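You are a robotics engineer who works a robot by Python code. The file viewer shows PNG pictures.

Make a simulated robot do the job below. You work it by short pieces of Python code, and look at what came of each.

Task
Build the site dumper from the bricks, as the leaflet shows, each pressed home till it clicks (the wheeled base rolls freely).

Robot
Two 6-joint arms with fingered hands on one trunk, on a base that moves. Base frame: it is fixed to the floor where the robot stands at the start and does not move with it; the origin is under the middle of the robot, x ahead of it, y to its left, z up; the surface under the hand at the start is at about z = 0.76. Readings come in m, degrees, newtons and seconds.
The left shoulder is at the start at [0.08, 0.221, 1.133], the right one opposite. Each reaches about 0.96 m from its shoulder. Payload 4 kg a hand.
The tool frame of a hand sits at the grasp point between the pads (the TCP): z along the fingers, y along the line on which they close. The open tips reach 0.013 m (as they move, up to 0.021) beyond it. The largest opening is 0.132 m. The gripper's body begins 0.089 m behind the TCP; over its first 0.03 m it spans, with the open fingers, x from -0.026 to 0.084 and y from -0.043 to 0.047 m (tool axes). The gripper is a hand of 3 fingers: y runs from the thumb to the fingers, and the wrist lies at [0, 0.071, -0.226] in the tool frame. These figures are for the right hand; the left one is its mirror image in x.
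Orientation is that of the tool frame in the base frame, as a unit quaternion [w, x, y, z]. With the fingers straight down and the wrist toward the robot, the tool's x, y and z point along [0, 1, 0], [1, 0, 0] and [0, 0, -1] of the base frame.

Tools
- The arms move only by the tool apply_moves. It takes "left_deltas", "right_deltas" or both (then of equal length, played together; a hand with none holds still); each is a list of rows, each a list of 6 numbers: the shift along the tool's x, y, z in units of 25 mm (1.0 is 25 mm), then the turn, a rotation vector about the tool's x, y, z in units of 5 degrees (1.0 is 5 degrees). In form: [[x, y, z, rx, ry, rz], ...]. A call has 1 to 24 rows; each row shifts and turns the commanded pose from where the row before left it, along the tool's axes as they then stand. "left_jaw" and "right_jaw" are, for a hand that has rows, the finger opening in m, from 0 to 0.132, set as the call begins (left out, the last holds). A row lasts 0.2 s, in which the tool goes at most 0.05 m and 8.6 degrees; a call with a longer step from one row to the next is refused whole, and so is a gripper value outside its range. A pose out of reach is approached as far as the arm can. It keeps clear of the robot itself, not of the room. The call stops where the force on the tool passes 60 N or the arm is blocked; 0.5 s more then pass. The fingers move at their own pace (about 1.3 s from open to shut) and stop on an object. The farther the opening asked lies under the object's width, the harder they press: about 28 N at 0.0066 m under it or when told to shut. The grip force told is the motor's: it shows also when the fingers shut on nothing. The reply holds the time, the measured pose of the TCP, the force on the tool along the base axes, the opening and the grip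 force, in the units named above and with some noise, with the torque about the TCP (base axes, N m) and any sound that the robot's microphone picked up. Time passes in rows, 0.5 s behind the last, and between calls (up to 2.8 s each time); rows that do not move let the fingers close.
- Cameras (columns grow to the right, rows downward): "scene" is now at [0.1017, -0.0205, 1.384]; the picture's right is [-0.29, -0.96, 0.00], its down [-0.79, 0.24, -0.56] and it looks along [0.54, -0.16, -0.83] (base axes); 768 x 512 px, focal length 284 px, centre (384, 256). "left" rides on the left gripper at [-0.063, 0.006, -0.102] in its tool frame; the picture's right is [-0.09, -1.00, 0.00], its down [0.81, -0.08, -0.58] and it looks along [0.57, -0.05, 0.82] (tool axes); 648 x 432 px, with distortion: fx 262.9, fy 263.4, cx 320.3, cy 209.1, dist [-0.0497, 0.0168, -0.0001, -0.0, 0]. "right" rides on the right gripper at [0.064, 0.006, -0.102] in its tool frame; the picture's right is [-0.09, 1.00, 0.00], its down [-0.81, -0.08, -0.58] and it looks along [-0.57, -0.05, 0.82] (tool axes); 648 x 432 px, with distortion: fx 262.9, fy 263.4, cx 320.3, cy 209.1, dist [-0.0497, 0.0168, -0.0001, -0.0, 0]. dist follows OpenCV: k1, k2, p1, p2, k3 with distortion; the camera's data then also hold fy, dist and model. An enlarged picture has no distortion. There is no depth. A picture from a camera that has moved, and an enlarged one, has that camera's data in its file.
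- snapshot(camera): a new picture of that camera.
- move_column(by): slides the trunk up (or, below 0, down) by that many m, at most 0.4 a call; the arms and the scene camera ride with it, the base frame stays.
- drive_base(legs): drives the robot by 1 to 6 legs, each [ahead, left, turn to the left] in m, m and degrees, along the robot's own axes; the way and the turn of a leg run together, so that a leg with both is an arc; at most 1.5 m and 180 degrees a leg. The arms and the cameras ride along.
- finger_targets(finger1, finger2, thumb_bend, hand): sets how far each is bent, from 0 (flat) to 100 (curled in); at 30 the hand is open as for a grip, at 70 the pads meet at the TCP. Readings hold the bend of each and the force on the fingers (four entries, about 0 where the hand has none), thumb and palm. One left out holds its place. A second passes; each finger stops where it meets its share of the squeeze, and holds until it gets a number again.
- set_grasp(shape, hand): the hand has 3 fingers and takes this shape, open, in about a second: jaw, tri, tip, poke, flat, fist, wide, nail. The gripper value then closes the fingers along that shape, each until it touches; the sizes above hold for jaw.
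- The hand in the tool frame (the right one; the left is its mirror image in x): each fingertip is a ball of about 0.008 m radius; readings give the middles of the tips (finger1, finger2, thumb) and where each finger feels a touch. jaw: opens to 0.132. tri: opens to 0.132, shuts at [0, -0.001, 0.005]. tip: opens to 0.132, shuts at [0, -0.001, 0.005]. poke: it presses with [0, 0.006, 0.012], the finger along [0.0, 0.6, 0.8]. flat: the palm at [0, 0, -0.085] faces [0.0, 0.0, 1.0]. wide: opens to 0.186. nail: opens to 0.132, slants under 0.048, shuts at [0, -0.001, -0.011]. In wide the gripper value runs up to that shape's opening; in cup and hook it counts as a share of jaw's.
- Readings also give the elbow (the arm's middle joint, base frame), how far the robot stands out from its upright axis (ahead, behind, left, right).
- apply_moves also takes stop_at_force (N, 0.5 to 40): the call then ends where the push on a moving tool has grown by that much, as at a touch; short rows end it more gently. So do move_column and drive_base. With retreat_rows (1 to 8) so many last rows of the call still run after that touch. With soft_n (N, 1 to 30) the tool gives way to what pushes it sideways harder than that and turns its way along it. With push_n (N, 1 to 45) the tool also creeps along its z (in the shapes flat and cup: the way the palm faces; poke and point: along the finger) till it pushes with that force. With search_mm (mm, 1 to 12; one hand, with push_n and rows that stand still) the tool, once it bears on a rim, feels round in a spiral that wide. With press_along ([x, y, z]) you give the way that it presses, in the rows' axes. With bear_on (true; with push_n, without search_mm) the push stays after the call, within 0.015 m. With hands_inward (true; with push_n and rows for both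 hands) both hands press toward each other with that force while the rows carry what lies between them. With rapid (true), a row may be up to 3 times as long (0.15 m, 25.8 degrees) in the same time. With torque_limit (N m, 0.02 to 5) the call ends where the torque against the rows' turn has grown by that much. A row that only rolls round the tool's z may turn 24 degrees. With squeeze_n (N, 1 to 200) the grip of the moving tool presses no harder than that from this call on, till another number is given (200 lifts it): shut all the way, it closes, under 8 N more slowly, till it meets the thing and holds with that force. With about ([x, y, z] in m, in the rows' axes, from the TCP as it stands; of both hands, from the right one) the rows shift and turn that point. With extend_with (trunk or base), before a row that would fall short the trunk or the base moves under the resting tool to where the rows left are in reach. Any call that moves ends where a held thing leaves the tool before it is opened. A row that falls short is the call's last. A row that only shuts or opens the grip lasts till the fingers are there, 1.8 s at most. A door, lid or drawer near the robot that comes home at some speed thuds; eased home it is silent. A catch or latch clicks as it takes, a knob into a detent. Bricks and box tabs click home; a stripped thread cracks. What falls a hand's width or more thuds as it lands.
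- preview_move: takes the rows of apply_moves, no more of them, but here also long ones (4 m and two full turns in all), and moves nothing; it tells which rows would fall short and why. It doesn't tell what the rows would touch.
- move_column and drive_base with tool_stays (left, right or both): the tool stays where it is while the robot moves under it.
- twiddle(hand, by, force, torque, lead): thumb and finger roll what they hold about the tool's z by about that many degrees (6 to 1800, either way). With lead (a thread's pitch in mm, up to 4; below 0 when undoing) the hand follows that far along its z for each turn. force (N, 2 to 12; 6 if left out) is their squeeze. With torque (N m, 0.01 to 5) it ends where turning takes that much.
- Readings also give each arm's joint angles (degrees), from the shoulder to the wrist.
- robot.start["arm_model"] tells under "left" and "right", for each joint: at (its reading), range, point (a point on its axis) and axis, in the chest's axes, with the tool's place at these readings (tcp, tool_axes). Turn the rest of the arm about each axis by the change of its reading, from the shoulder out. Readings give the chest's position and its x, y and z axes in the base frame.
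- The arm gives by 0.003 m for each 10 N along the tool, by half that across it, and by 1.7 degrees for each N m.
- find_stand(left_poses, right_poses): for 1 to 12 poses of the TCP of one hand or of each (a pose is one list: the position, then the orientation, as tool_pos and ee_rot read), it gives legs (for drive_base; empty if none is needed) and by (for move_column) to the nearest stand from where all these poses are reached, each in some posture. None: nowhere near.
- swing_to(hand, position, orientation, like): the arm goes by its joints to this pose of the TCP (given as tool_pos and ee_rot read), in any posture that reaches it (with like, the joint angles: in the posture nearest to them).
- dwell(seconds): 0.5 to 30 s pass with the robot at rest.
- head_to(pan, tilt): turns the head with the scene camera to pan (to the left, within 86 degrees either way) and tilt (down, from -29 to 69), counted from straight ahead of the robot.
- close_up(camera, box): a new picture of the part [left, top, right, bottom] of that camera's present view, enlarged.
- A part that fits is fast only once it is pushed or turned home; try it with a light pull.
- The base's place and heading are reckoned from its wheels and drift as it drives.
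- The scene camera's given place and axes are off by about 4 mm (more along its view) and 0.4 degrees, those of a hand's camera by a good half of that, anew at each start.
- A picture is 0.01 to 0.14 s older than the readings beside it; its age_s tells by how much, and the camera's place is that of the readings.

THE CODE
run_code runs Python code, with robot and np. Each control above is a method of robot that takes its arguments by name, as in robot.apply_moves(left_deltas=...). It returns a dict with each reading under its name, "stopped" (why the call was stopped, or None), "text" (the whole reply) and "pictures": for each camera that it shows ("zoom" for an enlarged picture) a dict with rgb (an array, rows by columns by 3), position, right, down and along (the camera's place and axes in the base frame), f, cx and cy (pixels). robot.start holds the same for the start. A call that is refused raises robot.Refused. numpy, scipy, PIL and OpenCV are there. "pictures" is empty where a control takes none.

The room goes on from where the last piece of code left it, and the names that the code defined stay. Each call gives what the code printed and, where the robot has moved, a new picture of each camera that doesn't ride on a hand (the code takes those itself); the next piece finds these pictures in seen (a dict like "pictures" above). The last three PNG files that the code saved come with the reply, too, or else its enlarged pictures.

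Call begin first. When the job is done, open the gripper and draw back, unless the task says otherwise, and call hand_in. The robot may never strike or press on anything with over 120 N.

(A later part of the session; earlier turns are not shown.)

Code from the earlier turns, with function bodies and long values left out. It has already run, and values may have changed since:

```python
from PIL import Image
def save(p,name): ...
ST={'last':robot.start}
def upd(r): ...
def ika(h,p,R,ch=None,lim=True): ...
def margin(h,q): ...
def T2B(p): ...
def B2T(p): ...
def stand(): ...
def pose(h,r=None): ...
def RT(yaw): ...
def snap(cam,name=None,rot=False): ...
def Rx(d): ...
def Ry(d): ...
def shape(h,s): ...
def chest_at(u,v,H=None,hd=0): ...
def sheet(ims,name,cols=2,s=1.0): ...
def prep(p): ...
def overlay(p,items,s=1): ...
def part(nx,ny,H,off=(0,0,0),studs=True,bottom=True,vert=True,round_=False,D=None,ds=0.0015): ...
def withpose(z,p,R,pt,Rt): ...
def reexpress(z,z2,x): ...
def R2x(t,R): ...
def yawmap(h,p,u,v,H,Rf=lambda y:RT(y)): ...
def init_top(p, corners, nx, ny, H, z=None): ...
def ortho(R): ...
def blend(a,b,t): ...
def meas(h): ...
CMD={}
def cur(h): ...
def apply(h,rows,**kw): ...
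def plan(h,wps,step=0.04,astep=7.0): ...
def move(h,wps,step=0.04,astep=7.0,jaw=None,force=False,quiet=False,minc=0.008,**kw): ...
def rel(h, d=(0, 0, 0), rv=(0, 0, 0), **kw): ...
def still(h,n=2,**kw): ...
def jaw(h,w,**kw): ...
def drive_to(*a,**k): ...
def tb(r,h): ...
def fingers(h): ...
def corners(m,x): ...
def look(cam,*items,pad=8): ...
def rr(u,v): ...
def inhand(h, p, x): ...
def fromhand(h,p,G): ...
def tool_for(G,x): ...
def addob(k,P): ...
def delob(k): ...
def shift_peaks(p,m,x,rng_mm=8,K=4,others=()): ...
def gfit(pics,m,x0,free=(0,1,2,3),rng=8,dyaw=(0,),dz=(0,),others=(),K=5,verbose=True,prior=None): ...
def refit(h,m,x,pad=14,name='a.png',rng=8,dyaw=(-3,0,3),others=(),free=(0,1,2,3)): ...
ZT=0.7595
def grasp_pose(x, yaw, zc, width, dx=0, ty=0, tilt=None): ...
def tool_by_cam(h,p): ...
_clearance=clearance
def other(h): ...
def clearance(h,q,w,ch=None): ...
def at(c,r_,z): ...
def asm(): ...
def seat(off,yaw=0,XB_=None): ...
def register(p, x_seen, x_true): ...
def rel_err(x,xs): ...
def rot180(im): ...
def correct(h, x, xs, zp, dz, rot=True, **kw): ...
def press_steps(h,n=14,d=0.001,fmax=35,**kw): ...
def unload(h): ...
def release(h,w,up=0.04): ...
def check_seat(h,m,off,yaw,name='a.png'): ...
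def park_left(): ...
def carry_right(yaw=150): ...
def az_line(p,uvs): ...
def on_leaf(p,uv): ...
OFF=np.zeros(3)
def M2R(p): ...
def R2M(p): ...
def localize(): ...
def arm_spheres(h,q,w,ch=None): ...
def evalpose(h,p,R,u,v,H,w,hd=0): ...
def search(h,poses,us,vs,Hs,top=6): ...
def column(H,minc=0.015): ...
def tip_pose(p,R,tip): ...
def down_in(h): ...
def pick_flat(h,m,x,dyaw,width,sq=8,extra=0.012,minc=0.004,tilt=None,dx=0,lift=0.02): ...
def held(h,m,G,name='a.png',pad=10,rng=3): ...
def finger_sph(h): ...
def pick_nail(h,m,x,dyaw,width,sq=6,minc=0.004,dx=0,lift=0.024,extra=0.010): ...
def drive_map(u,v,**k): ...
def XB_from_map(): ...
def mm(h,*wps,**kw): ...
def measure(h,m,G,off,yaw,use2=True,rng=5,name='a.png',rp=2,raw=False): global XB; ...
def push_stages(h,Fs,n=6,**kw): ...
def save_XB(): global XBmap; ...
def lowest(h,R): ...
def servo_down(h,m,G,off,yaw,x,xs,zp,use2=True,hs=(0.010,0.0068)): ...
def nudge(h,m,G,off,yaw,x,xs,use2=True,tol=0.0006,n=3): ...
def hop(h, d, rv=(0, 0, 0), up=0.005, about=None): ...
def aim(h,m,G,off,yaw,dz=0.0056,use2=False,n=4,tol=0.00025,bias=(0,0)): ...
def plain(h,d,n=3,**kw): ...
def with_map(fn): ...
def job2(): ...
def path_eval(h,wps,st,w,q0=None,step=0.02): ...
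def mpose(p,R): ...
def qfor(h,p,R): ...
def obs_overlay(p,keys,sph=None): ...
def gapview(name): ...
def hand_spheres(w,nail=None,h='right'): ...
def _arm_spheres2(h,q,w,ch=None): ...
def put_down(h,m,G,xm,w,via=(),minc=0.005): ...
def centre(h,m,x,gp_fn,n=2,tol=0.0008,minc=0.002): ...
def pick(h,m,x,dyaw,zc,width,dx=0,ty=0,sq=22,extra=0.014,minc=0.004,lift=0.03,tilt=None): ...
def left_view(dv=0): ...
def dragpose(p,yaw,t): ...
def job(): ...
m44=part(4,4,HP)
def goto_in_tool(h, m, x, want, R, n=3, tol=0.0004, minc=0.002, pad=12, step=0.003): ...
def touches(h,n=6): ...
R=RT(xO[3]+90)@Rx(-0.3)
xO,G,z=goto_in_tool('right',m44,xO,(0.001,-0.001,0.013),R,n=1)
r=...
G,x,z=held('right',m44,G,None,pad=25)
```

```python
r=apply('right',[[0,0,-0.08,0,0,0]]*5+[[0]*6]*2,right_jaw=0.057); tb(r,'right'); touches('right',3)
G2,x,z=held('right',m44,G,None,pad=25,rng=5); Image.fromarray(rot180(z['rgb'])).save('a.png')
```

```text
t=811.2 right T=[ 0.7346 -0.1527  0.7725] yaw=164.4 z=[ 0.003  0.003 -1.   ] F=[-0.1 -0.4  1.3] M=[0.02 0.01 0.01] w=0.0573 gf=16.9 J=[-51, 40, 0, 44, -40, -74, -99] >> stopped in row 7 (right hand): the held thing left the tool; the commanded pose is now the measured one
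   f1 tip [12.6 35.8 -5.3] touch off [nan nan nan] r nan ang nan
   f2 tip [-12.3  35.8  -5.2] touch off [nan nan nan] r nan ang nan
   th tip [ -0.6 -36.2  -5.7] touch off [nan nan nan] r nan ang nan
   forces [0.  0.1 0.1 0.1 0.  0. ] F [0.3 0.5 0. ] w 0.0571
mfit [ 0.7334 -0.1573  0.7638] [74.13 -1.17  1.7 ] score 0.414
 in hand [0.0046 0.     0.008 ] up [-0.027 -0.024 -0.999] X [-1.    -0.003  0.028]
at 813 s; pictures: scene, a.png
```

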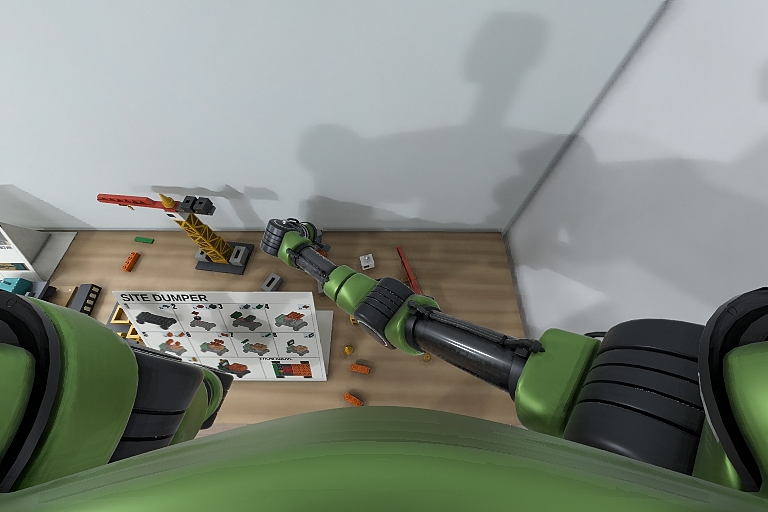

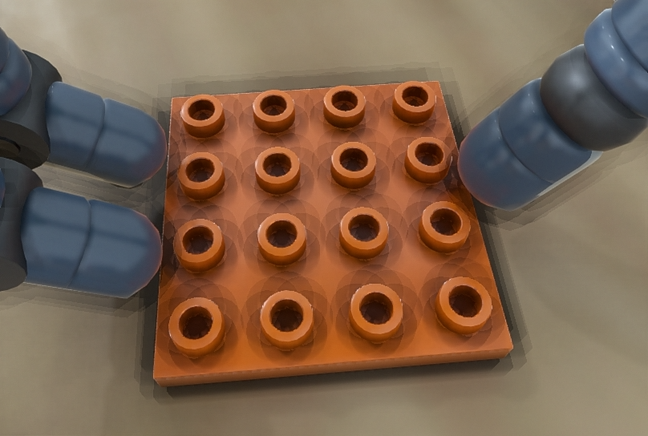

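```python
r=jaw('right',0.068,squeeze_n=200); CMD.pop('right',None)
r=rel('right',(0,0,0.035),step=0.008,minc=0.002)
r=shape('right','jaw'); ST['nail']=False; r=jaw('right',0.068); r=still('right',2)
xO,z=refit('right',m44,xO,pad=10,rng=6,dyaw=(-2,0,2)); xO[2]=ZT
def lean_pose(x,yaw,th,hf=0.0085,ht=0.009,f=0,w=0.060):
    # thumb and one finger (f=0: finger1) lie level on the plate's middle line; the hand leans th degrees about that line
    a=np.array([0.012 if f==0 else -0.012,w/2+0.0075,0.005]); b=np.array([0,-w/2-0.009,0.004])
    yp=(a-b)/np.linalg.norm(a-b); zp=np.array([0,0,1.])-yp*yp[2]; zp/=np.linalg.norm(zp); Pm=np.c_[np.cross(yp,zp),yp,zp]
    R=RT(yaw)@Rx(np.degrees((ht-hf)/np.linalg.norm(a-b)))@Ry(th)@Pm.T
    c=T2B((x[0],x[1],ZT+(hf+ht)/2)); return c-R@((a+b)/2+np.array([0,0.0005,0])),R
for th in (-25,-33,-40,-45):
    p,R=lean_pose(xO,xO[3]+90,th); S=[q for q in ika('right',p,R) if q[5]<0]
    tips=[B2T(p+R@np.array(t))[2]-ZT for t in ([0.012,0.0375,0.005],[-0.012,0.0375,0.005],[0,-0.039,0.004])]
    hs=hand_spheres(0.06); low=np.sort((p+hs[:,:3]@R.T)[:,2]-hs[:,3]-ZT); cam=(p+R@np.array([0.084,0.0,-0.089]))[2]-ZT
    print(th,np.round(tips,4),'cam',round(cam,3),[(np.round(q).astype(int).tolist(),round(margin('right',q)),clearance('right',q,0.068)[:3]) for q in S])
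```

```text
t=815.0 right T=[ 0.7369 -0.1551  0.8078] yaw=164.2 z=[ 0.003  0.003 -1.   ] F=[-0.  -0.3  0.6] M=[-0.01  0.03  0.01] w=0.0676 gf=0.0 J=[-51, 38, 0, 52, -38, -79, -104]
mfit [ 0.7354 -0.1544  0.7593] [73.71  0.    0.  ] score 0.588
-25 [0.0085 0.0185 0.009 ] cam 0.061 [([-48, 24, 0, 68, -34, -65, -85], 50, [('gcw2', (0.028, 'hand')), ('gcw1', (0.05, 'hand')), ('leaflet', (0.055, 'arm'))])]
-33 [0.0085 0.0214 0.009 ] cam 0.045 [([-47, 19, 0, 72, -33, -58, -81], 57, [('gcw2', (0.022, 'hand')), ('cab', (0.044, 'hand')), ('gcw1', (0.052, 'hand'))])]
-40 [0.0084 0.0237 0.0089] cam 0.031 [([-46, 15, 0, 75, -33, -52, -77], 61, [('gcw2', (0.017, 'hand')), ('cab', (0.028, 'hand')), ('gcw1', (0.055, 'hand'))])]
-45 [0.0084 0.0252 0.0089] cam 0.02 [([-46, 13, 0, 76, -33, -46, -74], 61, [('gcw2', (0.012, 'hand')), ('cab', (0.016, 'hand')), ('gcw1', (0.057, 'hand'))])]
at 818 s; pictures: scene, a.png
```

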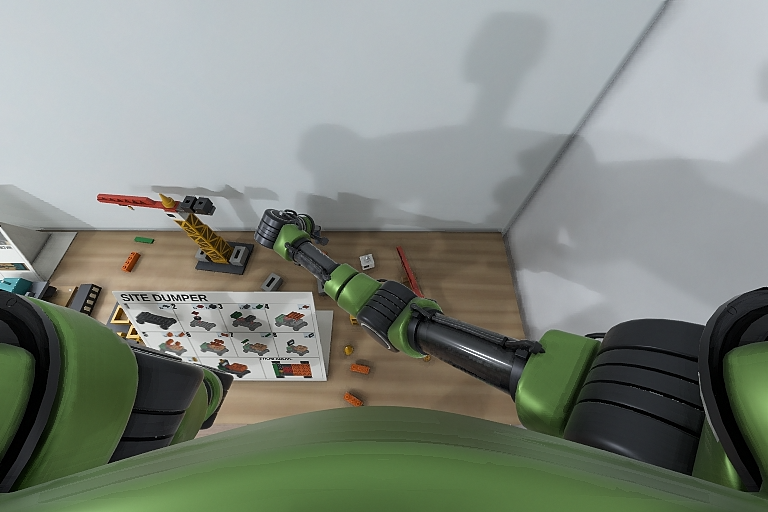

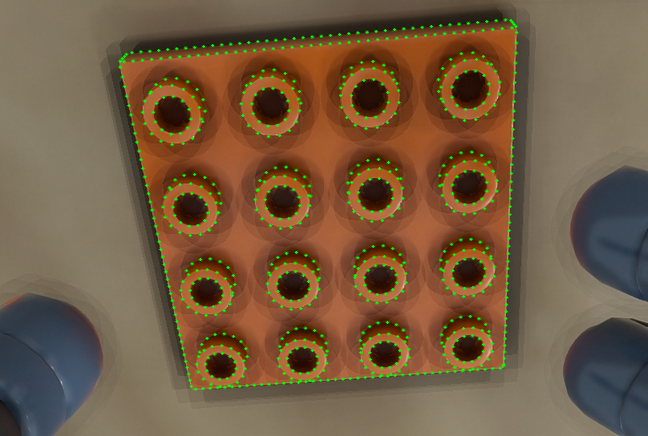

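```python
def wtouch(h,n=5):
    T=[];P=[];F=[]
    for i in range(n):
        r=still(h,1); P.append(r[h+'_fingertips']); F.append(r[h+'_finger forces']); t=r.get(h+'_touch') or [None]*3
        T.append([v if v is not None else [np.nan]*3 for v in t[:3]])
    import warnings
    with warnings.catch_warnings():
        warnings.simplefilter('ignore'); T=np.nanmean(np.array(T,float),0)
    P=np.mean(P,0); p,R=pose(h)
    for k,nm in enumerate(('f1','f2','th')):
        o=B2T(R@(T[k]-P[k]))*1e3; print('  ',nm,'h %.1f'%(((p+R@P[k])[2]-ZT)*1e3),'tip',np.round(P[k]*1e3,1),'touch off (world)',np.round(o,1),'r %.1f ang %.0f'%(np.linalg.norm(o),np.degrees(np.arctan2(-o[2],np.hypot(o[0],o[1])))))
    print('   forces',np.round(np.mean(F,0),1),'F',np.round(B2T(r[h+'_contact_force']),1),'w',r[h+'_grip_width'],'gf',r[h+'_grasp_force'])
p,R=lean_pose(xO,xO[3]+90,-38)
r=move('right',[(p+[0,0,0.035],R),(p+[0,0,0.015],R)],step=0.008,astep=5,minc=0.005); r=still('right',2)
xO,z=refit('right',m44,xO,pad=12,rng=5,dyaw=(0,))
p,R=lean_pose(xO,xO[3]+90,-38); tp,tR=tool_by_cam('right',z); d=B2T(p)-tp; print('d',d)
pc,_=cur('right'); tgt=np.r_[(pc+T2B(d))[:2],p[2]]
r=move('right',[(tgt+[0,0,0.010],R),(tgt+[0,0,0.004],R)],step=0.002,stop_at_force=2.5,minc=0.005)
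r=rel('right',(0,0,-0.008),step=0.0007,stop_at_force=2,minc=0.004)
r=still('right',6,push_n=3,press_along=down_in('right')); tb(r,'right'); wtouch('right')
snap('right','r.png',True)
```

```text
t=820.9 right T=[ 0.7349 -0.1512  0.7905] yaw=157.1 z=[ 0.164  0.592 -0.789] F=[-0.2  0.6  0.1] M=[0.01 0.   0.01] w=0.0676 gf=0.0 J=[-47, 16, 0, 78, -32, -56, -80]
mfit [ 0.7344 -0.1553  0.7581] [73.73  0.    0.  ] score 0.570
d [ 0.0001 -0.0014 -0.0143]
t=823.2 right T=[ 0.7356 -0.1541  0.7794] yaw=157.1 z=[ 0.164  0.592 -0.789] F=[-0.   1.2 -0.1] M=[ 0.02 -0.06  0.01] w=0.0676 gf=0.0 J=[-47, 16, 0, 76, -32, -54, -79]
t=824.7 right T=[ 0.7355 -0.1545  0.7793] yaw=157.1 z=[ 0.166  0.594 -0.787] F=[-0.7  0.5  1.3] M=[ 0.02 -0.05  0.02] w=0.0676 gf=0.1 J=[-47, 16, 0, 76, -32, -54, -79] >> stopped in row 5 (right hand): the force on the tool changed by as much as was asked; the commanded pose now lies on the row's line, as far along as the tool got
t=826.4 right T=[ 0.736  -0.1545  0.7792] yaw=156.8 z=[ 0.169  0.593 -0.788] F=[-1.2 -0.2  3.6] M=[-0.05 -0.11  0.  ] w=0.0675 gf=0.1 J=[-46, 16, 0, 76, -33, -54, -79]
   f1 h 12.1 tip [12.6 41.5  5.2] touch off (world) [nan nan nan] r nan ang nan
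   f2 h 26.9 tip [-11.9  42.6   5.4] touch off (world) [nan nan nan] r nan ang nan
   th h 12.6 tip [  0.1 -43.2   3.8] touch off (world) [  3.6   0.9 -11.7] r 12.3 ang 73
   forces [0.  0.  0.  0.1 3.5 0. ] F [-0.9  0.1  3.2] w 0.0682 gf 0.0
at 828 s; pictures: scene, a.png, r.png
```

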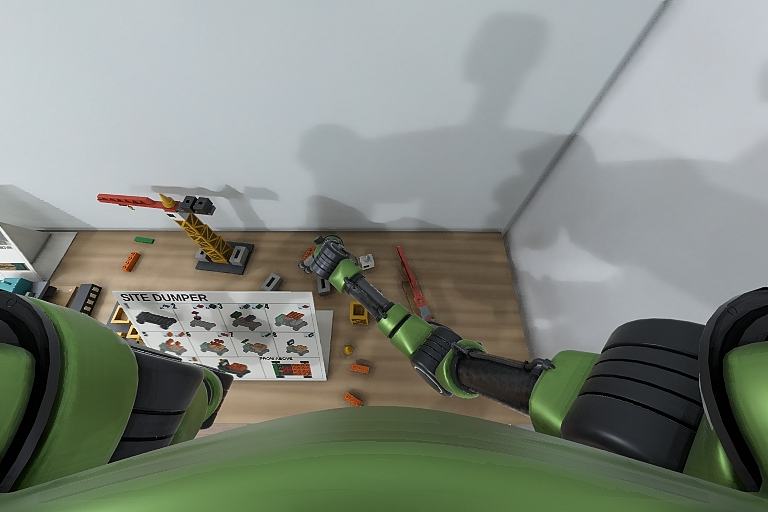

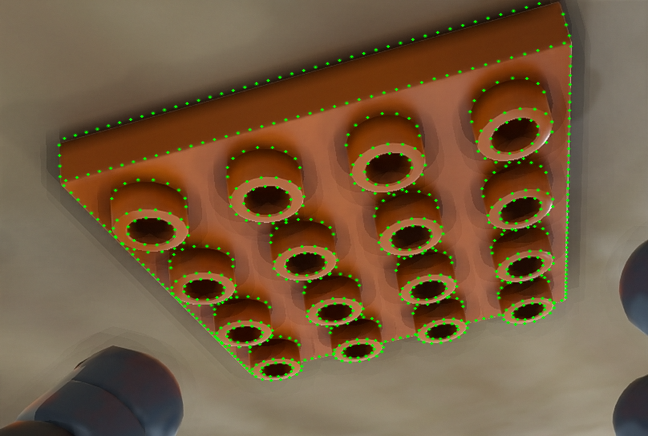

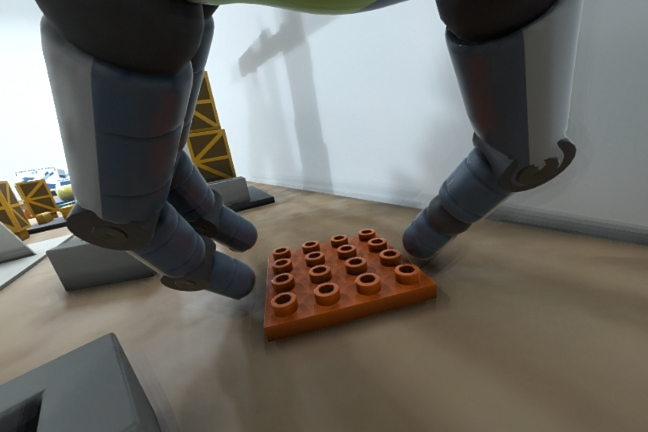

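```python
CMD.pop('right',None)
r=rel('right',(0,0,0.03),step=0.008,minc=0.002)
r=move('right',[(T2B((xO[0]-0.005,xO[1],0.83)),RT(xO[3]+90))],step=0.012,astep=6)
r=shape('right','nail'); ST['nail']=True; r=jaw('right',0.046); r=still('right',2); print(r['right_bend']); fingers('right')
ims=[]
for tb_ in (48,44,40,35):
    r=upd(robot.finger_targets(thumb_bend=tb_,hand='right')); print(tb_,r['right_bend'],r['right_grip_width'],r['right_shape']); fingers('right')
    ims.append(rot180(snap('right')['rgb']))
sheet(ims,'a.png',2)
```

```text
t=829.3 right T=[ 0.7359 -0.1546  0.8074] yaw=157.1 z=[ 0.163  0.592 -0.789] F=[-0.9 -0.8 -0.3] M=[-0.02 -0.02  0.  ] w=0.0684 gf=0.0 J=[-46, 16, 0, 81, -31, -59, -82]
t=831.3 right T=[ 0.7291 -0.1551  0.8288] yaw=163.9 z=[ 0.001  0.001 -1.   ] F=[-0.1  0.1  0.5] M=[-0.01 -0.04  0.02] w=0.0683 gf=0.1 J=[-52, 37, 0, 58, -38, -83, -106]
[60.0, 60.0, 48.0]
  tips [[0.012, 0.0312, -0.0105], [-0.0124, 0.0316, -0.0112], [-0.0004, -0.0323, -0.0116]] forces [0.0, 0.1, 0.0, 0.0, 0.0, 0.0] touch None
48 [60.0, 60.0, 48.0] 0.0629 fingers
  tips [[0.012, 0.0312, -0.0105], [-0.0124, 0.0316, -0.0112], [-0.0003, -0.0447, 0.0035]] forces [0.0, 0.0, 0.0, 0.0, 0.0, 0.0] touch None
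44 [60.0, 60.0, 45.0] 0.0697 fingers
  tips [[0.012, 0.0312, -0.0105], [-0.0124, 0.0316, -0.0112], [0.0002, -0.0525, 0.0036]] forces [0.0, 0.1, 0.0, 0.1, 0.0, 0.0] touch None
40 [60.0, 60.0, 40.0] 0.0763 fingers
  tips [[0.012, 0.0312, -0.0105], [-0.0124, 0.0316, -0.0112], [-0.0008, -0.0578, 0.0035]] forces [0.1, 0.0, 0.0, 0.1, 0.0, 0.0] touch None
35 [60.0, 60.0, 35.0] 0.0843 fingers
  tips [[0.012, 0.0312, -0.0105], [-0.0124, 0.0316, -0.0112], [0.0, -0.067, 0.0043]] forces [0.1, 0.0, 0.1, 0.1, 0.0, 0.0] touch None
at 839 s; pictures: scene, a.png
```

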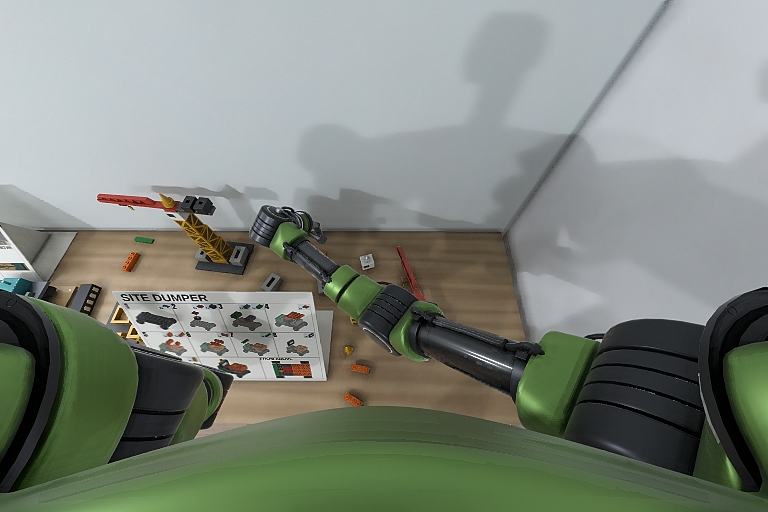

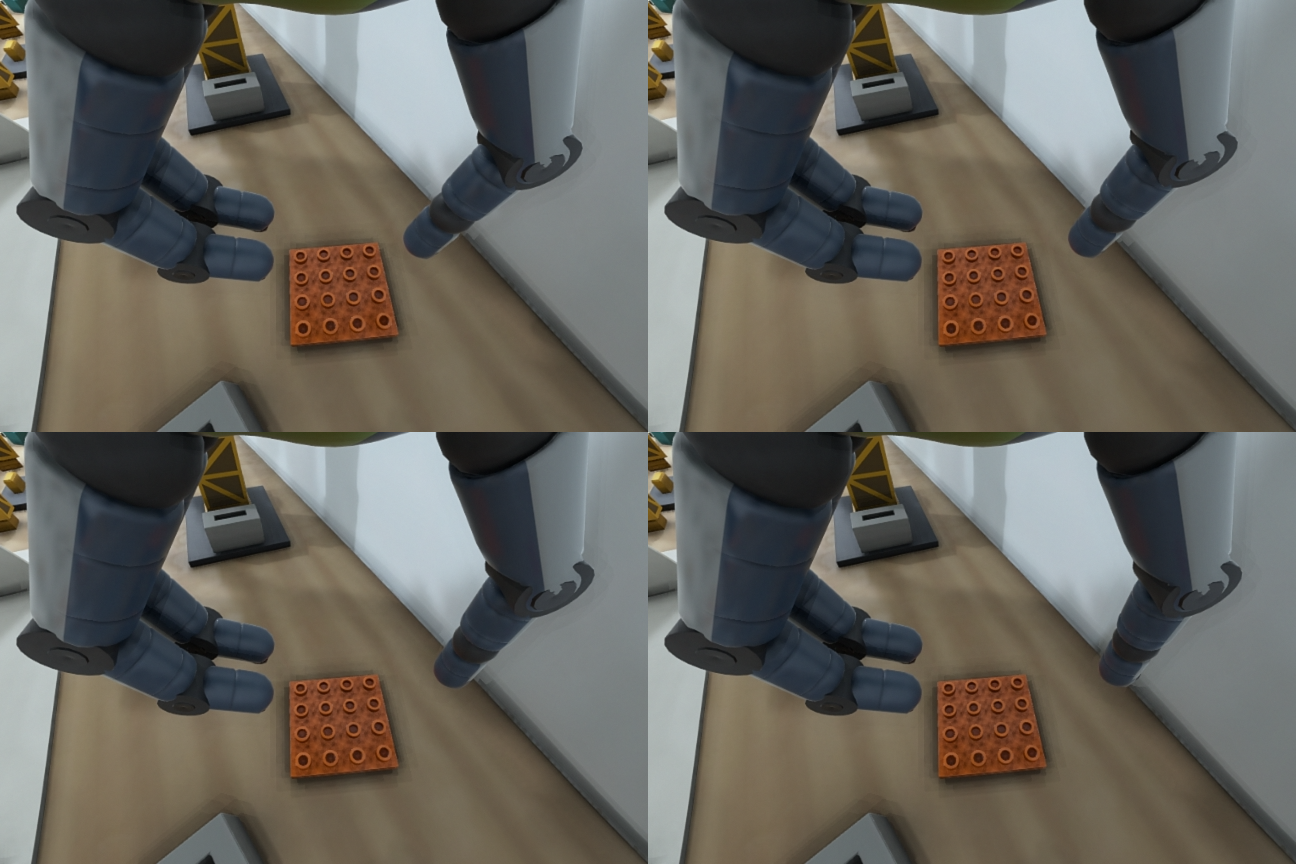

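```python
r=upd(robot.finger_targets(thumb_bend=44,hand='right')); fingers('right')
def hyb_pose(x,yaw,tilt,hf=0.009,gap=0.001,dx=0):
    T=np.array(ST['last']['right_fingertips']); f=(T[0]+T[1])/2
    R=RT(yaw)@Rx(tilt); c=T2B((x[0],x[1],ZT+hf))+RT(yaw)[:,1]*(0.0318+0.0075+gap)+RT(yaw)[:,0]*dx
    return c-R@np.array([0,f[1],f[2]]),R
xO[2]=ZT
p,R=hyb_pose(xO,xO[3]+90,10.3)
r=move('right',[(p+[0,0,0.035],R),(p+[0,0,0.015],R)],step=0.008,astep=5,minc=0.005); r=still('right',2)
xO,z=refit('right',m44,xO,pad=12,rng=5,dyaw=(0,))
p,R=hyb_pose(xO,xO[3]+90,10.3); tp,tR=tool_by_cam('right',z); d=B2T(p)-tp; print('d',d)
pc,_=cur('right'); tgt=np.r_[(pc+T2B(d))[:2],p[2]]
r=move('right',[(tgt+[0,0,0.010],R),(tgt+[0,0,0.004],R)],step=0.002,stop_at_force=2.5,minc=0.005)
r=rel('right',(0,0,-0.008),step=0.0007,stop_at_force=2,minc=0.004)
r=still('right',6,push_n=4,press_along=down_in('right')); tb(r,'right'); wtouch('right')
z=look('right',(m44,xO),pad=25); Image.fromarray(rot180(z['rgb'])).save('a.png')
```

```text
tips [[0.012, 0.0312, -0.0105], [-0.0124, 0.0316, -0.0112], [0.0006, -0.0517, 0.0039]] forces [0.0, 0.0, 0.0, 0.1, 0.0, 0.1] touch None
Traceback (most recent call last):
  File "code152", line 8, in <module>
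    r=move('right',[(p+[0,0,0.035],R),(p+[0,0,0.015],R)],step=0.008,astep=5,minc=0.005); r=still('right',2)
  File "code41", line 38, in move
    if not ok and not force: raise RuntimeError('path: '+info)
                             ^^^^^^^^^^^^^^^^^^^^^^^^^^^^^^^^^
RuntimeError: path: clearance at 1/7 ('leaflet', (0.004, 'arm'))
at 840 s; pictures: scene
```

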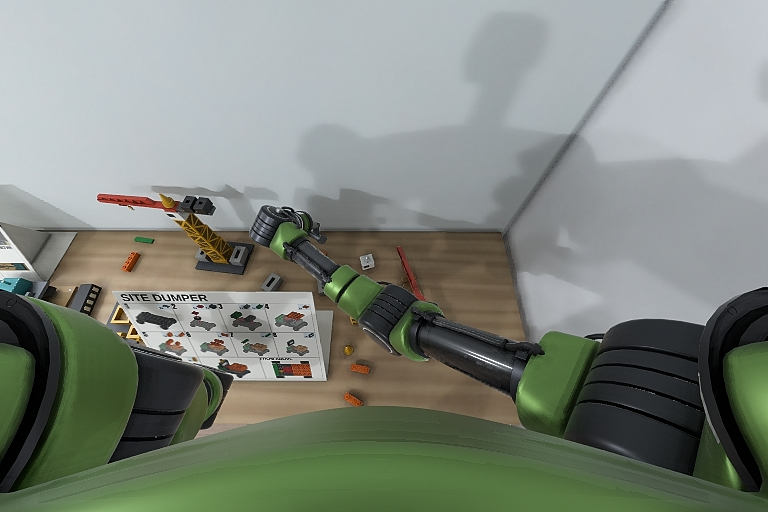

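```python
print(clearance('right',ST['last']['right_joint angles'],0.068)[:3], stand())
for dv in (0,-0.03,-0.06,-0.09):
    x_=xO.copy(); x_[1]+=dv; x_[0]+=0.01*(dv<0)
    p,R=hyb_pose(x_,x_[3]+90,10.3); S=[q for q in ika('right',p,R) if q[5]<0]
    print(dv,R2M(x_[:3]),[(np.round(q).astype(int).tolist(),round(margin('right',q)),clearance('right',q,0.068)[:3]) for q in S])
p,R=hyb_pose(xO,xO[3]+90,10.3); (u0,v0),h0=stand()
for du,dv,H in ((0,-0.03,1.34),(0.02,-0.04,1.34),(0.03,-0.05,1.31),(0.03,-0.05,1.28),(0,0,1.30),(0.03,0,1.30),(0.04,-0.02,1.34)):
    ch=chest_at(u0+du,v0+dv,H,h0); S=[q for q in ika('right',p,R,ch) if q[5]<0]
    print(du,dv,H,[(np.round(q).astype(int).tolist(),round(margin('right',q)),_clearance('right',q,0.068,ch)[:3]) for q in S])
```

```text
[('leaflet', (0.015, 'arm')), ('gcw2', (0.042, 'hand')), ('wall', (0.055, 'hand'))] (array([ 0.2368, -0.4266]), 5.5)
0 [ 0.717  -0.2268  0.7595] [([-56, 38, 0, 42, -51, -74, -90], 40, [('leaflet', (0.001, 'arm')), ('gcw2', (0.028, 'hand')), ('gcw1', (0.042, 'hand'))])]
-0.03 [ 0.7247 -0.2575  0.7595] [([-53, 33, 0, 52, -50, -75, -95], 40, [('gcw2', (-0.0, 'hand')), ('leaflet', (0.022, 'arm')), ('wall', (0.06, 'hand'))])]
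-0.06 [ 0.7224 -0.2874  0.7595] [([-52, 27, 0, 61, -49, -76, -99], 39, [('gcw2', (-0.009, 'hand')), ('leaflet', (0.037, 'arm')), ('wall', (0.062, 'hand'))])]
-0.09 [ 0.7202 -0.3173  0.7595] [([-50, 22, 0, 68, -49, -76, -102], 39, [('gcw2', (-0.007, 'hand')), ('leaflet', (0.047, 'arm')), ('cab', (0.05, 'hand'))])]
0 -0.03 1.34 [([-57, 48, 0, 22, -54, -69, -82], 20, [('leaflet', (-0.005, 'arm')), ('gcw2', (0.028, 'hand')), ('gcw1', (0.042, 'hand'))])]
0.02 -0.04 1.34 [([-59, 48, 0, 22, -53, -71, -81], 20, [('leaflet', (0.0, 'arm')), ('gcw2', (0.028, 'hand')), ('gcw1', (0.042, 'hand'))])]
0.03 -0.05 1.31 [([-60, 45, 0, 34, -51, -77, -87], 32, [('leaflet', (0.012, 'arm')), ('gcw2', (0.028, 'hand')), ('gcw1', (0.042, 'hand'))])]
0.03 -0.05 1.28 [([-60, 43, 0, 44, -50, -82, -92], 33, [('leaflet', (0.019, 'arm')), ('gcw2', (0.028, 'hand')), ('gcw1', (0.042, 'hand'))])]
0 0 1.3 [([-56, 36, 0, 53, -50, -80, -97], 35, [('leaflet', (0.007, 'arm')), ('gcw2', (0.028, 'hand')), ('gcw1', (0.042, 'hand'))])]
0.03 0 1.3 [([-58, 33, 0, 58, -50, -83, -97], 32, [('leaflet', (0.017, 'arm')), ('gcw2', (0.028, 'hand')), ('gcw1', (0.042, 'hand'))])]
0.04 -0.02 1.34 [([-60, 38, 0, 43, -51, -78, -88], 37, [('leaflet', (0.012, 'arm')), ('gcw2', (0.028, 'hand')), ('gcw1', (0.042, 'hand'))])]
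at 840 s; pictures: none, as the robot has not moved
```

```python
r=rel('right',(-0.03,-0.05,0.09),step=0.02)
(u0,v0),h0=stand()
r=drive_to(u0+0.03,v0-0.03,hd=h0,minc=0.015)
r=column(1.28)
print(clearance('left',r['left_joint angles'],0.13)[:2])
try: localize()
except Exception as e: print(e)
print(stand(),OFF)
xO,z=refit('right',m44,xO,pad=14,rng=12,dyaw=(-2,0,2)); print(R2M(xO[:3]))
p,R=hyb_pose(xO,xO[3]+90,10.3); S=[q for q in ika('right',p,R) if q[5]<0]
print([(np.round(q).astype(int).tolist(),round(margin('right',q)),clearance('right',q,0.068)[:3]) for q in S]); fingers('right')
```

```text
t=841.4 right T=[ 0.6993 -0.2045  0.9181] yaw=163.9 z=[ 0.003  0.003 -1.   ] F=[ 0.4  0.3 -0.5] M=[ 0.02 -0.02 -0.01] w=0.0706 gf=0.1 J=[-52, 29, 0, 86, -38, -99, -119]
stand (array([ 0.2655, -0.4593]), 5.4) None
chest 1.2791 None
[('leaflet', (0.029, 'hand')), ('window', (0.133, 'arm'))]
localize [ 8.3  49.32  4.  ] inliers 21 of 74
(array([ 0.2655, -0.4594]), 5.4) [0.0083 0.0493 4.0021]
mfit [ 0.7357 -0.1538  0.7597] [73.71  0.    0.  ] score 0.603
[ 0.7188 -0.2236  0.7597]
[([-59, 39, 0, 51, -50, -83, -95], 32, [('leaflet', (0.019, 'arm')), ('gcw2', (0.031, 'hand')), ('gcw1', (0.04, 'hand'))])]
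  tips [[0.012, 0.0312, -0.0105], [-0.0124, 0.0316, -0.0112], [0.0006, -0.0517, 0.0039]] forces [0.1, 0.0, 0.1, 0.1, 0.0, 0.0] touch None
at 845 s; pictures: scene, a.png
```

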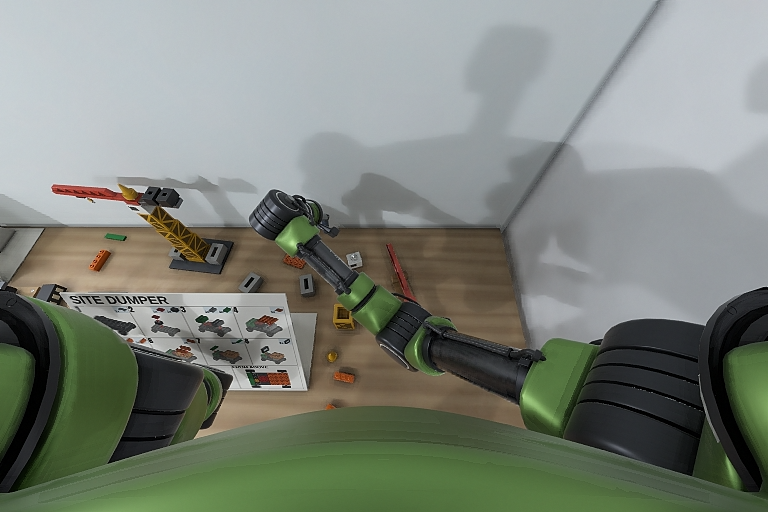

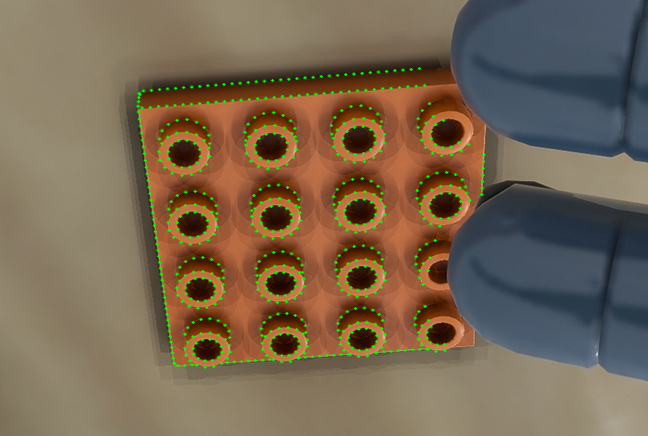

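```python
try: r=rel('left',(0,0.05,0.03),step=0.02)
except Exception as e: print(e)
print(clearance('left',ST['last']['left_joint angles'],0.13)[:2])
xO[2]=ZT
p,R=hyb_pose(xO,xO[3]+90,10.3)
r=move('right',[(p+[0,0,0.035],R),(p+[0,0,0.015],R)],step=0.012,astep=5,minc=0.008); r=still('right',2)
xO,z=refit('right',m44,xO,pad=12,rng=5,dyaw=(0,))
p,R=hyb_pose(xO,xO[3]+90,10.3); tp,tR=tool_by_cam('right',z); d=B2T(p)-tp; print('d',d)
pc,_=cur('right'); tgt=np.r_[(pc+T2B(d))[:2],p[2]]
r=move('right',[(tgt+[0,0,0.010],R),(tgt+[0,0,0.004],R)],step=0.002,stop_at_force=2.5,minc=0.005)
r=rel('right',(0,0,-0.008),step=0.0007,stop_at_force=2,minc=0.004)
r=still('right',6,push_n=4,press_along=down_in('right')); tb(r,'right'); wtouch('right')
z=look('right',(m44,xO),pad=25); Image.fromarray(rot180(z['rgb'])).save('a.png')
```

```text
t=846.0 left T=[0.3787 0.2576 0.9867] yaw=287.8 z=[ 0.068  0.031 -0.997] F=[-0.8 -0.6  0.6] M=[-0.03 -0.01 -0.02] w=0.1319 gf=0.1 J=[76, 25, 0, 120, -14, -106, -161]
[('leaflet', (0.047, 'hand')), ('window', (0.123, 'arm'))]
t=848.7 right T=[ 0.7279 -0.1523  0.7809] yaw=163.8 z=[ 0.172 -0.043 -0.984] F=[ 0.   0.2 -0.1] M=[-0.03 -0.01  0.01] w=0.0706 gf=0.1 J=[-60, 38, 0, 56, -50, -85, -98]
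mfit [ 0.7339 -0.1547  0.76  ] [73.62  0.    0.  ] score 0.572
d [-0.0004  0.     -0.0169]
t=851.0 right T=[ 0.7279 -0.1517  0.7676] yaw=163.8 z=[ 0.172 -0.043 -0.984] F=[-0.3 -0.2  0.3] M=[0.   0.   0.02] w=0.0706 gf=0.0 J=[-60, 38, 0, 53, -50, -84, -96]
t=853.6 right T=[ 0.7271 -0.1522  0.7638] yaw=163.8 z=[ 0.176 -0.044 -0.983] F=[-0.5 -0.8  1.9] M=[-0.   -0.06  0.01] w=0.0703 gf=1.0 J=[-60, 38, 0, 52, -50, -83, -96] >> stopped in row 10 (right hand): the force on the tool changed by as much as was asked; the commanded pose now lies on the row's line, as far along as the tool got
t=855.5 right T=[ 0.7273 -0.1528  0.7625] yaw=163.8 z=[ 0.176 -0.053 -0.983] F=[-0.8  0.5  4.3] M=[ 0.05  0.13 -0.03] w=0.0706 gf=2.4 J=[-60, 38, 0, 52, -50, -84, -96]
   f1 h 8.3 tip [ 12.   31.2 -10.5] touch off (world) [ 0.5  0.7 -6.7] r 6.8 ang 82
   f2 h 8.9 tip [-12.4  31.6 -11.2] touch off (world) [ 0.1 -0.5 -8. ] r 8.0 ang 87
   th h 10.0 tip [ -0.5 -52.5   3.4] touch off (world) [ 3.9 -0.5 -8.6] r 9.4 ang 65
   forces [0.5 0.8 0.  0.  2.6 0. ] F [-0.9 -0.7  4.8] w 0.0705 gf 2.0
at 858 s; pictures: scene, a.png
```

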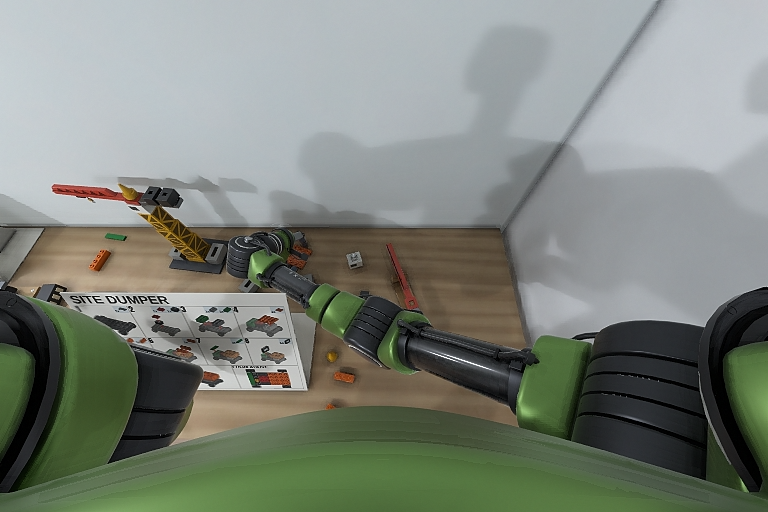

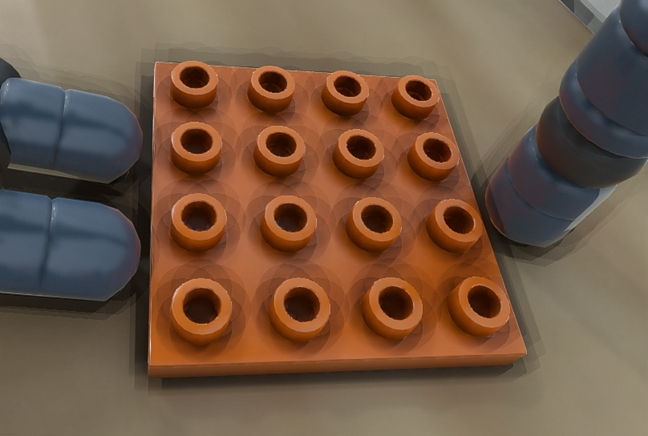

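```python
r=apply('right',[[0,0,0,0.14,0,0],[0]*6],squeeze_n=10)
r=upd(robot.finger_targets(thumb_bend=49,hand='right')); tb(r,'right'); wtouch('right',3)
r=still('right',6,push_n=5,press_along=down_in('right')); tb(r,'right'); wtouch('right',3)
z=look('right',(m44,xO),pad=25); Image.fromarray(rot180(z['rgb'])).save('a.png')
```

```text
t=859.9 right T=[ 0.7277 -0.1518  0.7648] yaw=163.8 z=[ 0.194 -0.057 -0.979] F=[-0.9  0.1  7.4] M=[-0.11 -0.28 -0.05] w=0.0631 gf=4.4 J=[-60, 38, 0, 52, -51, -84, -95]
   f1 h 9.7 tip [ 12.1  31.4 -10.9] touch off (world) [ 5.2 -1.2 -2.8] r 6.0 ang 27
   f2 h 9.7 tip [-12.3  33.6 -11.3] touch off (world) [ 7.  -2.6 -2.9] r 8.0 ang 21
   th h 8.8 tip [ -0.2 -43.    5.4] touch off (world) [ 2.7 -0.7 -7.2] r 7.7 ang 69
   forces [0.9 0.8 0.  0.  8.6 0. ] F [ 0.3 -1.3  7.1] w 0.063 gf 5.0
t=862.2 right T=[ 0.7279 -0.1518  0.7653] yaw=163.9 z=[ 0.193 -0.055 -0.98 ] F=[-1.  -0.3  5.9] M=[-0.09 -0.19  0.02] w=0.0626 gf=4.4 J=[-60, 38, 0, 52, -51, -84, -96]
   f1 h 9.3 tip [ 12.1  32.9 -11. ] touch off (world) [ 6.8 -1.8 -3.7] r 7.9 ang 28
   f2 h 9.4 tip [-12.3  33.6 -11.3] touch off (world) [ 7.2 -2.  -3.8] r 8.4 ang 27
   th h 8.4 tip [ -0.2 -43.    5.4] touch off (world) [ 1.1 -0.4 -6.3] r 6.4 ang 80
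   forces [0.9 0.8 0.  0.  6.6 0. ] F [ 0.7 -0.9  4.5] w 0.0627 gf 4.0
at 863 s; pictures: scene, a.png
```

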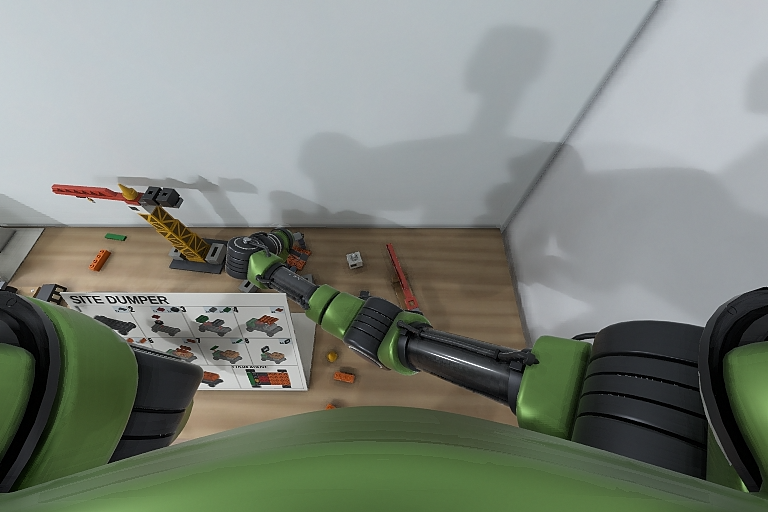

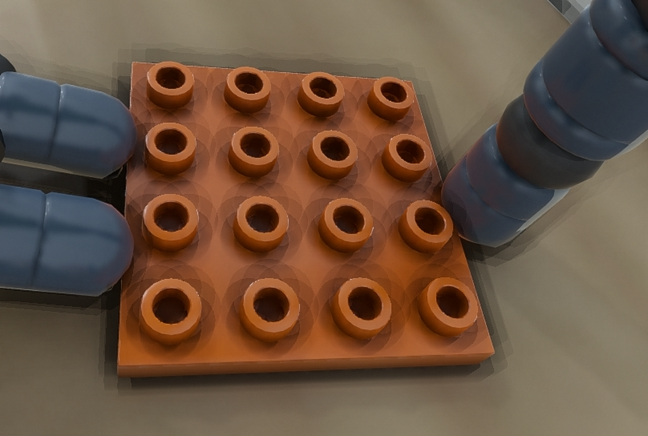

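```python
r=apply('right',[[0,0,0,0.14,0,0]]*2+[[0]*6]*3,about=[0,-0.043,0.012]); CMD.pop('right',None); tb(r,'right'); wtouch('right',3)
r=still('right',6,push_n=6,press_along=down_in('right')); tb(r,'right'); wtouch('right',3)
r=upd(robot.finger_targets(thumb_bend=54,hand='right')); tb(r,'right'); wtouch('right',3)
G,x,z=held('right',m44,inhand('right',look('right',(m44,xO)),xO),None,pad=25,rng=6); Image.fromarray(rot180(z['rgb'])).save('a.png')
```

```text
t=864.8 right T=[ 0.7273 -0.1515  0.763 ] yaw=163.8 z=[ 0.204 -0.061 -0.977] F=[-0.1  1.2  2.7] M=[ 0.04  0.09 -0.02] w=0.0639 gf=1.6 J=[-60, 38, 0, 52, -52, -84, -95]
   f1 h 7.5 tip [ 12.   31.7 -10.9] touch off (world) [ 2.  -0.5 -6. ] r 6.3 ang 71
   f2 h 7.1 tip [-12.2  31.8 -10.5] touch off (world) [ 2.3 -0.8 -5.5] r 6.0 ang 66
   th h 8.6 tip [  0.5 -44.3   4.5] touch off (world) [-6.4  2.3 -3. ] r 7.4 ang 24
   forces [1.3 1.4 0.  0.  1.  0. ] F [-0.2  0.2  3.6] w 0.0638 gf 2.1
t=867.1 right T=[ 0.7264 -0.1513  0.7636] yaw=163.8 z=[ 0.212 -0.061 -0.975] F=[ 0.4 -1.3  6.4] M=[ 0.01 -0.06  0.04] w=0.063 gf=5.2 J=[-60, 38, 0, 52, -52, -84, -95]
   f1 h 7.7 tip [ 12.   31.7 -10.9] touch off (world) [ 2.7 -0.4 -4.2] r 5.0 ang 57
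   f2 h 7.3 tip [-12.2  31.8 -10.5] touch off (world) [ 2.5 -0.6 -3.8] r 4.6 ang 56
   th h 8.0 tip [  0.3 -42.8   5.7] touch off (world) [-1.6  0.6 -3.1] r 3.5 ang 62
   forces [2.4 2.5 0.  0.  5.2 0. ] F [ 0.9 -0.7  7.9] w 0.063 gf 4.9
t=869.1 right T=[ 0.7269 -0.1514  0.7638] yaw=163.8 z=[ 0.212 -0.061 -0.975] F=[ 2.6 -2.5  6.8] M=[0.   0.   0.02] w=0.0616 gf=6.9 J=[-60, 38, 0, 52, -52, -84, -95]
   f1 h 7.9 tip [ 12.   31.7 -10.9] touch off (world) [ 3.8  0.3 -3.5] r 5.1 ang 43
   f2 h 7.5 tip [-12.2  31.8 -10.5] touch off (world) [ 3.4 -1.2 -2.5] r 4.4 ang 35
   th h 9.0 tip [  0.5 -42.1   4.7] touch off (world) [-5.6  1.9 -2.8] r 6.5 ang 26
   forces [3.4 3.3 0.  0.  7.5 0. ] F [ 2.9 -1.7  6.6] w 0.0612 gf 7.0
mfit [ 0.7313 -0.1532  0.7597] [73.96 -0.1  -0.42] score 0.574
 in hand [-0.     -0.0021  0.0048] up [ 0.003 -0.213 -0.977] X [-1.     0.003 -0.004]
at 870 s; pictures: scene, a.png
```

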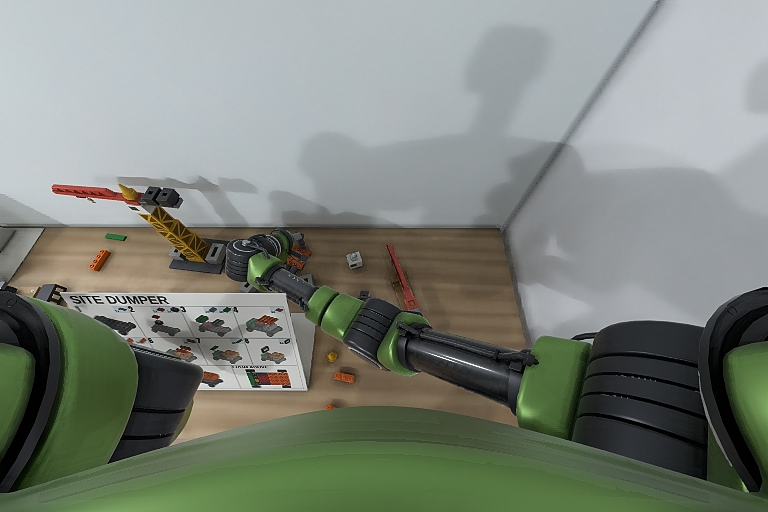

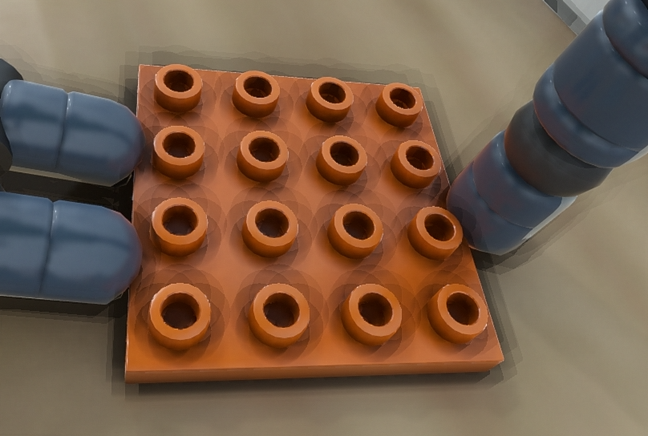

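```python
r=plain('right',(0,0,0.008),n=4); wtouch('right',3)
G2,x,z=held('right',m44,G,None,pad=25,rng=6); Image.fromarray(rot180(z['rgb'])).save('a.png')
```

```text
t=871.6 right T=[ 0.7282 -0.1525  0.7693] yaw=163.9 z=[ 0.208 -0.065 -0.976] F=[-0.1 -0.   0.5] M=[-0.02 -0.04  0.01] w=0.0567 gf=4.4 J=[-60, 38, 0, 53, -52, -84, -96]
   f1 h 12.2 tip [11.9 34.5 -9.8] touch off (world) [ 5.6 -0.1 -5.6] r 7.9 ang 45
   f2 h 13.1 tip [-12.1  34.1 -10.7] touch off (world) [ 5.2 -1.8 -6.2] r 8.3 ang 48
   th h 13.2 tip [ -0.5 -35.8   4.8] touch off (world) [-5.2 -0.8 -4.3] r 6.7 ang 39
   forces [2.2 1.9 0.  0.  4.  0. ] F [-0.   0.4  0.5] w 0.0566 gf 4.4
mfit [ 0.726  -0.1558  0.764 ] [74.51 -0.22  2.98] score 0.403
 in hand [0.0028 0.0008 0.006 ] up [-0.015 -0.264 -0.964] X [-1.     0.017  0.011]
at 873 s; pictures: scene, a.png
```

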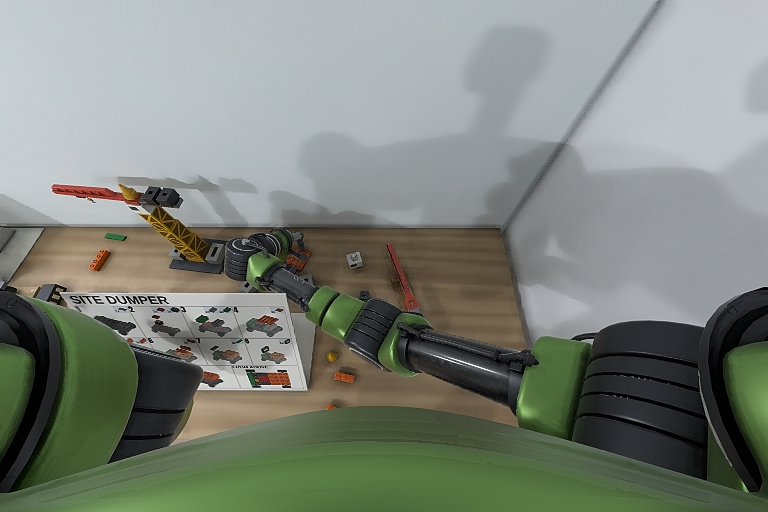

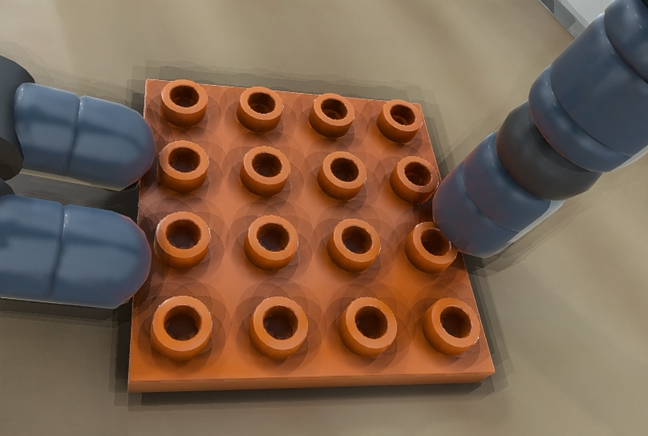

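```python
z=look('right',(m44,xO),pad=25)
x=gfit([z],m44,np.r_[0.7313,-0.1532,0.7597,73.96,0,0],free=range(6),rng=6,dz=(0,0.002,0.004),K=6); print(x); G=inhand('right',z,x); print(G[0])
save(dict(rgb=rot180(overlay(z,[(m44,x)]))),'a.png')
r=upd(robot.dwell(seconds=2)); tb(r,'right'); wtouch('right',3)
```

```text
mfit [ 0.7276 -0.1531  0.7607] [73.79  0.49  0.54] score 0.573
[ 0.7276 -0.1531  0.7607 73.7853  0.4926  0.5398]
[-0.0002  0.0009  0.0093]
t=874.5 right T=[ 0.728  -0.1525  0.7696] yaw=163.9 z=[ 0.208 -0.065 -0.976] F=[ 0.5 -0.7  0.4] M=[-0.03 -0.04  0.01] w=0.0566 gf=4.3 J=[-60, 38, 0, 53, -52, -84, -96]
   f1 h 12.2 tip [11.9 34.5 -9.8] touch off (world) [ 5.9 -0.6 -5.7] r 8.2 ang 44
   f2 h 13.1 tip [-12.1  34.1 -10.7] touch off (world) [ 5.2 -1.6 -6.7] r 8.6 ang 51
   th h 13.5 tip [  0.8 -34.7   4.3] touch off (world) [-4.5  0.  -4.2] r 6.2 ang 43
   forces [2.2 1.9 0.  0.  4.1 0. ] F [0.4 0.  1.7] w 0.0566 gf 4.1
at 875 s; pictures: scene, a.png
```

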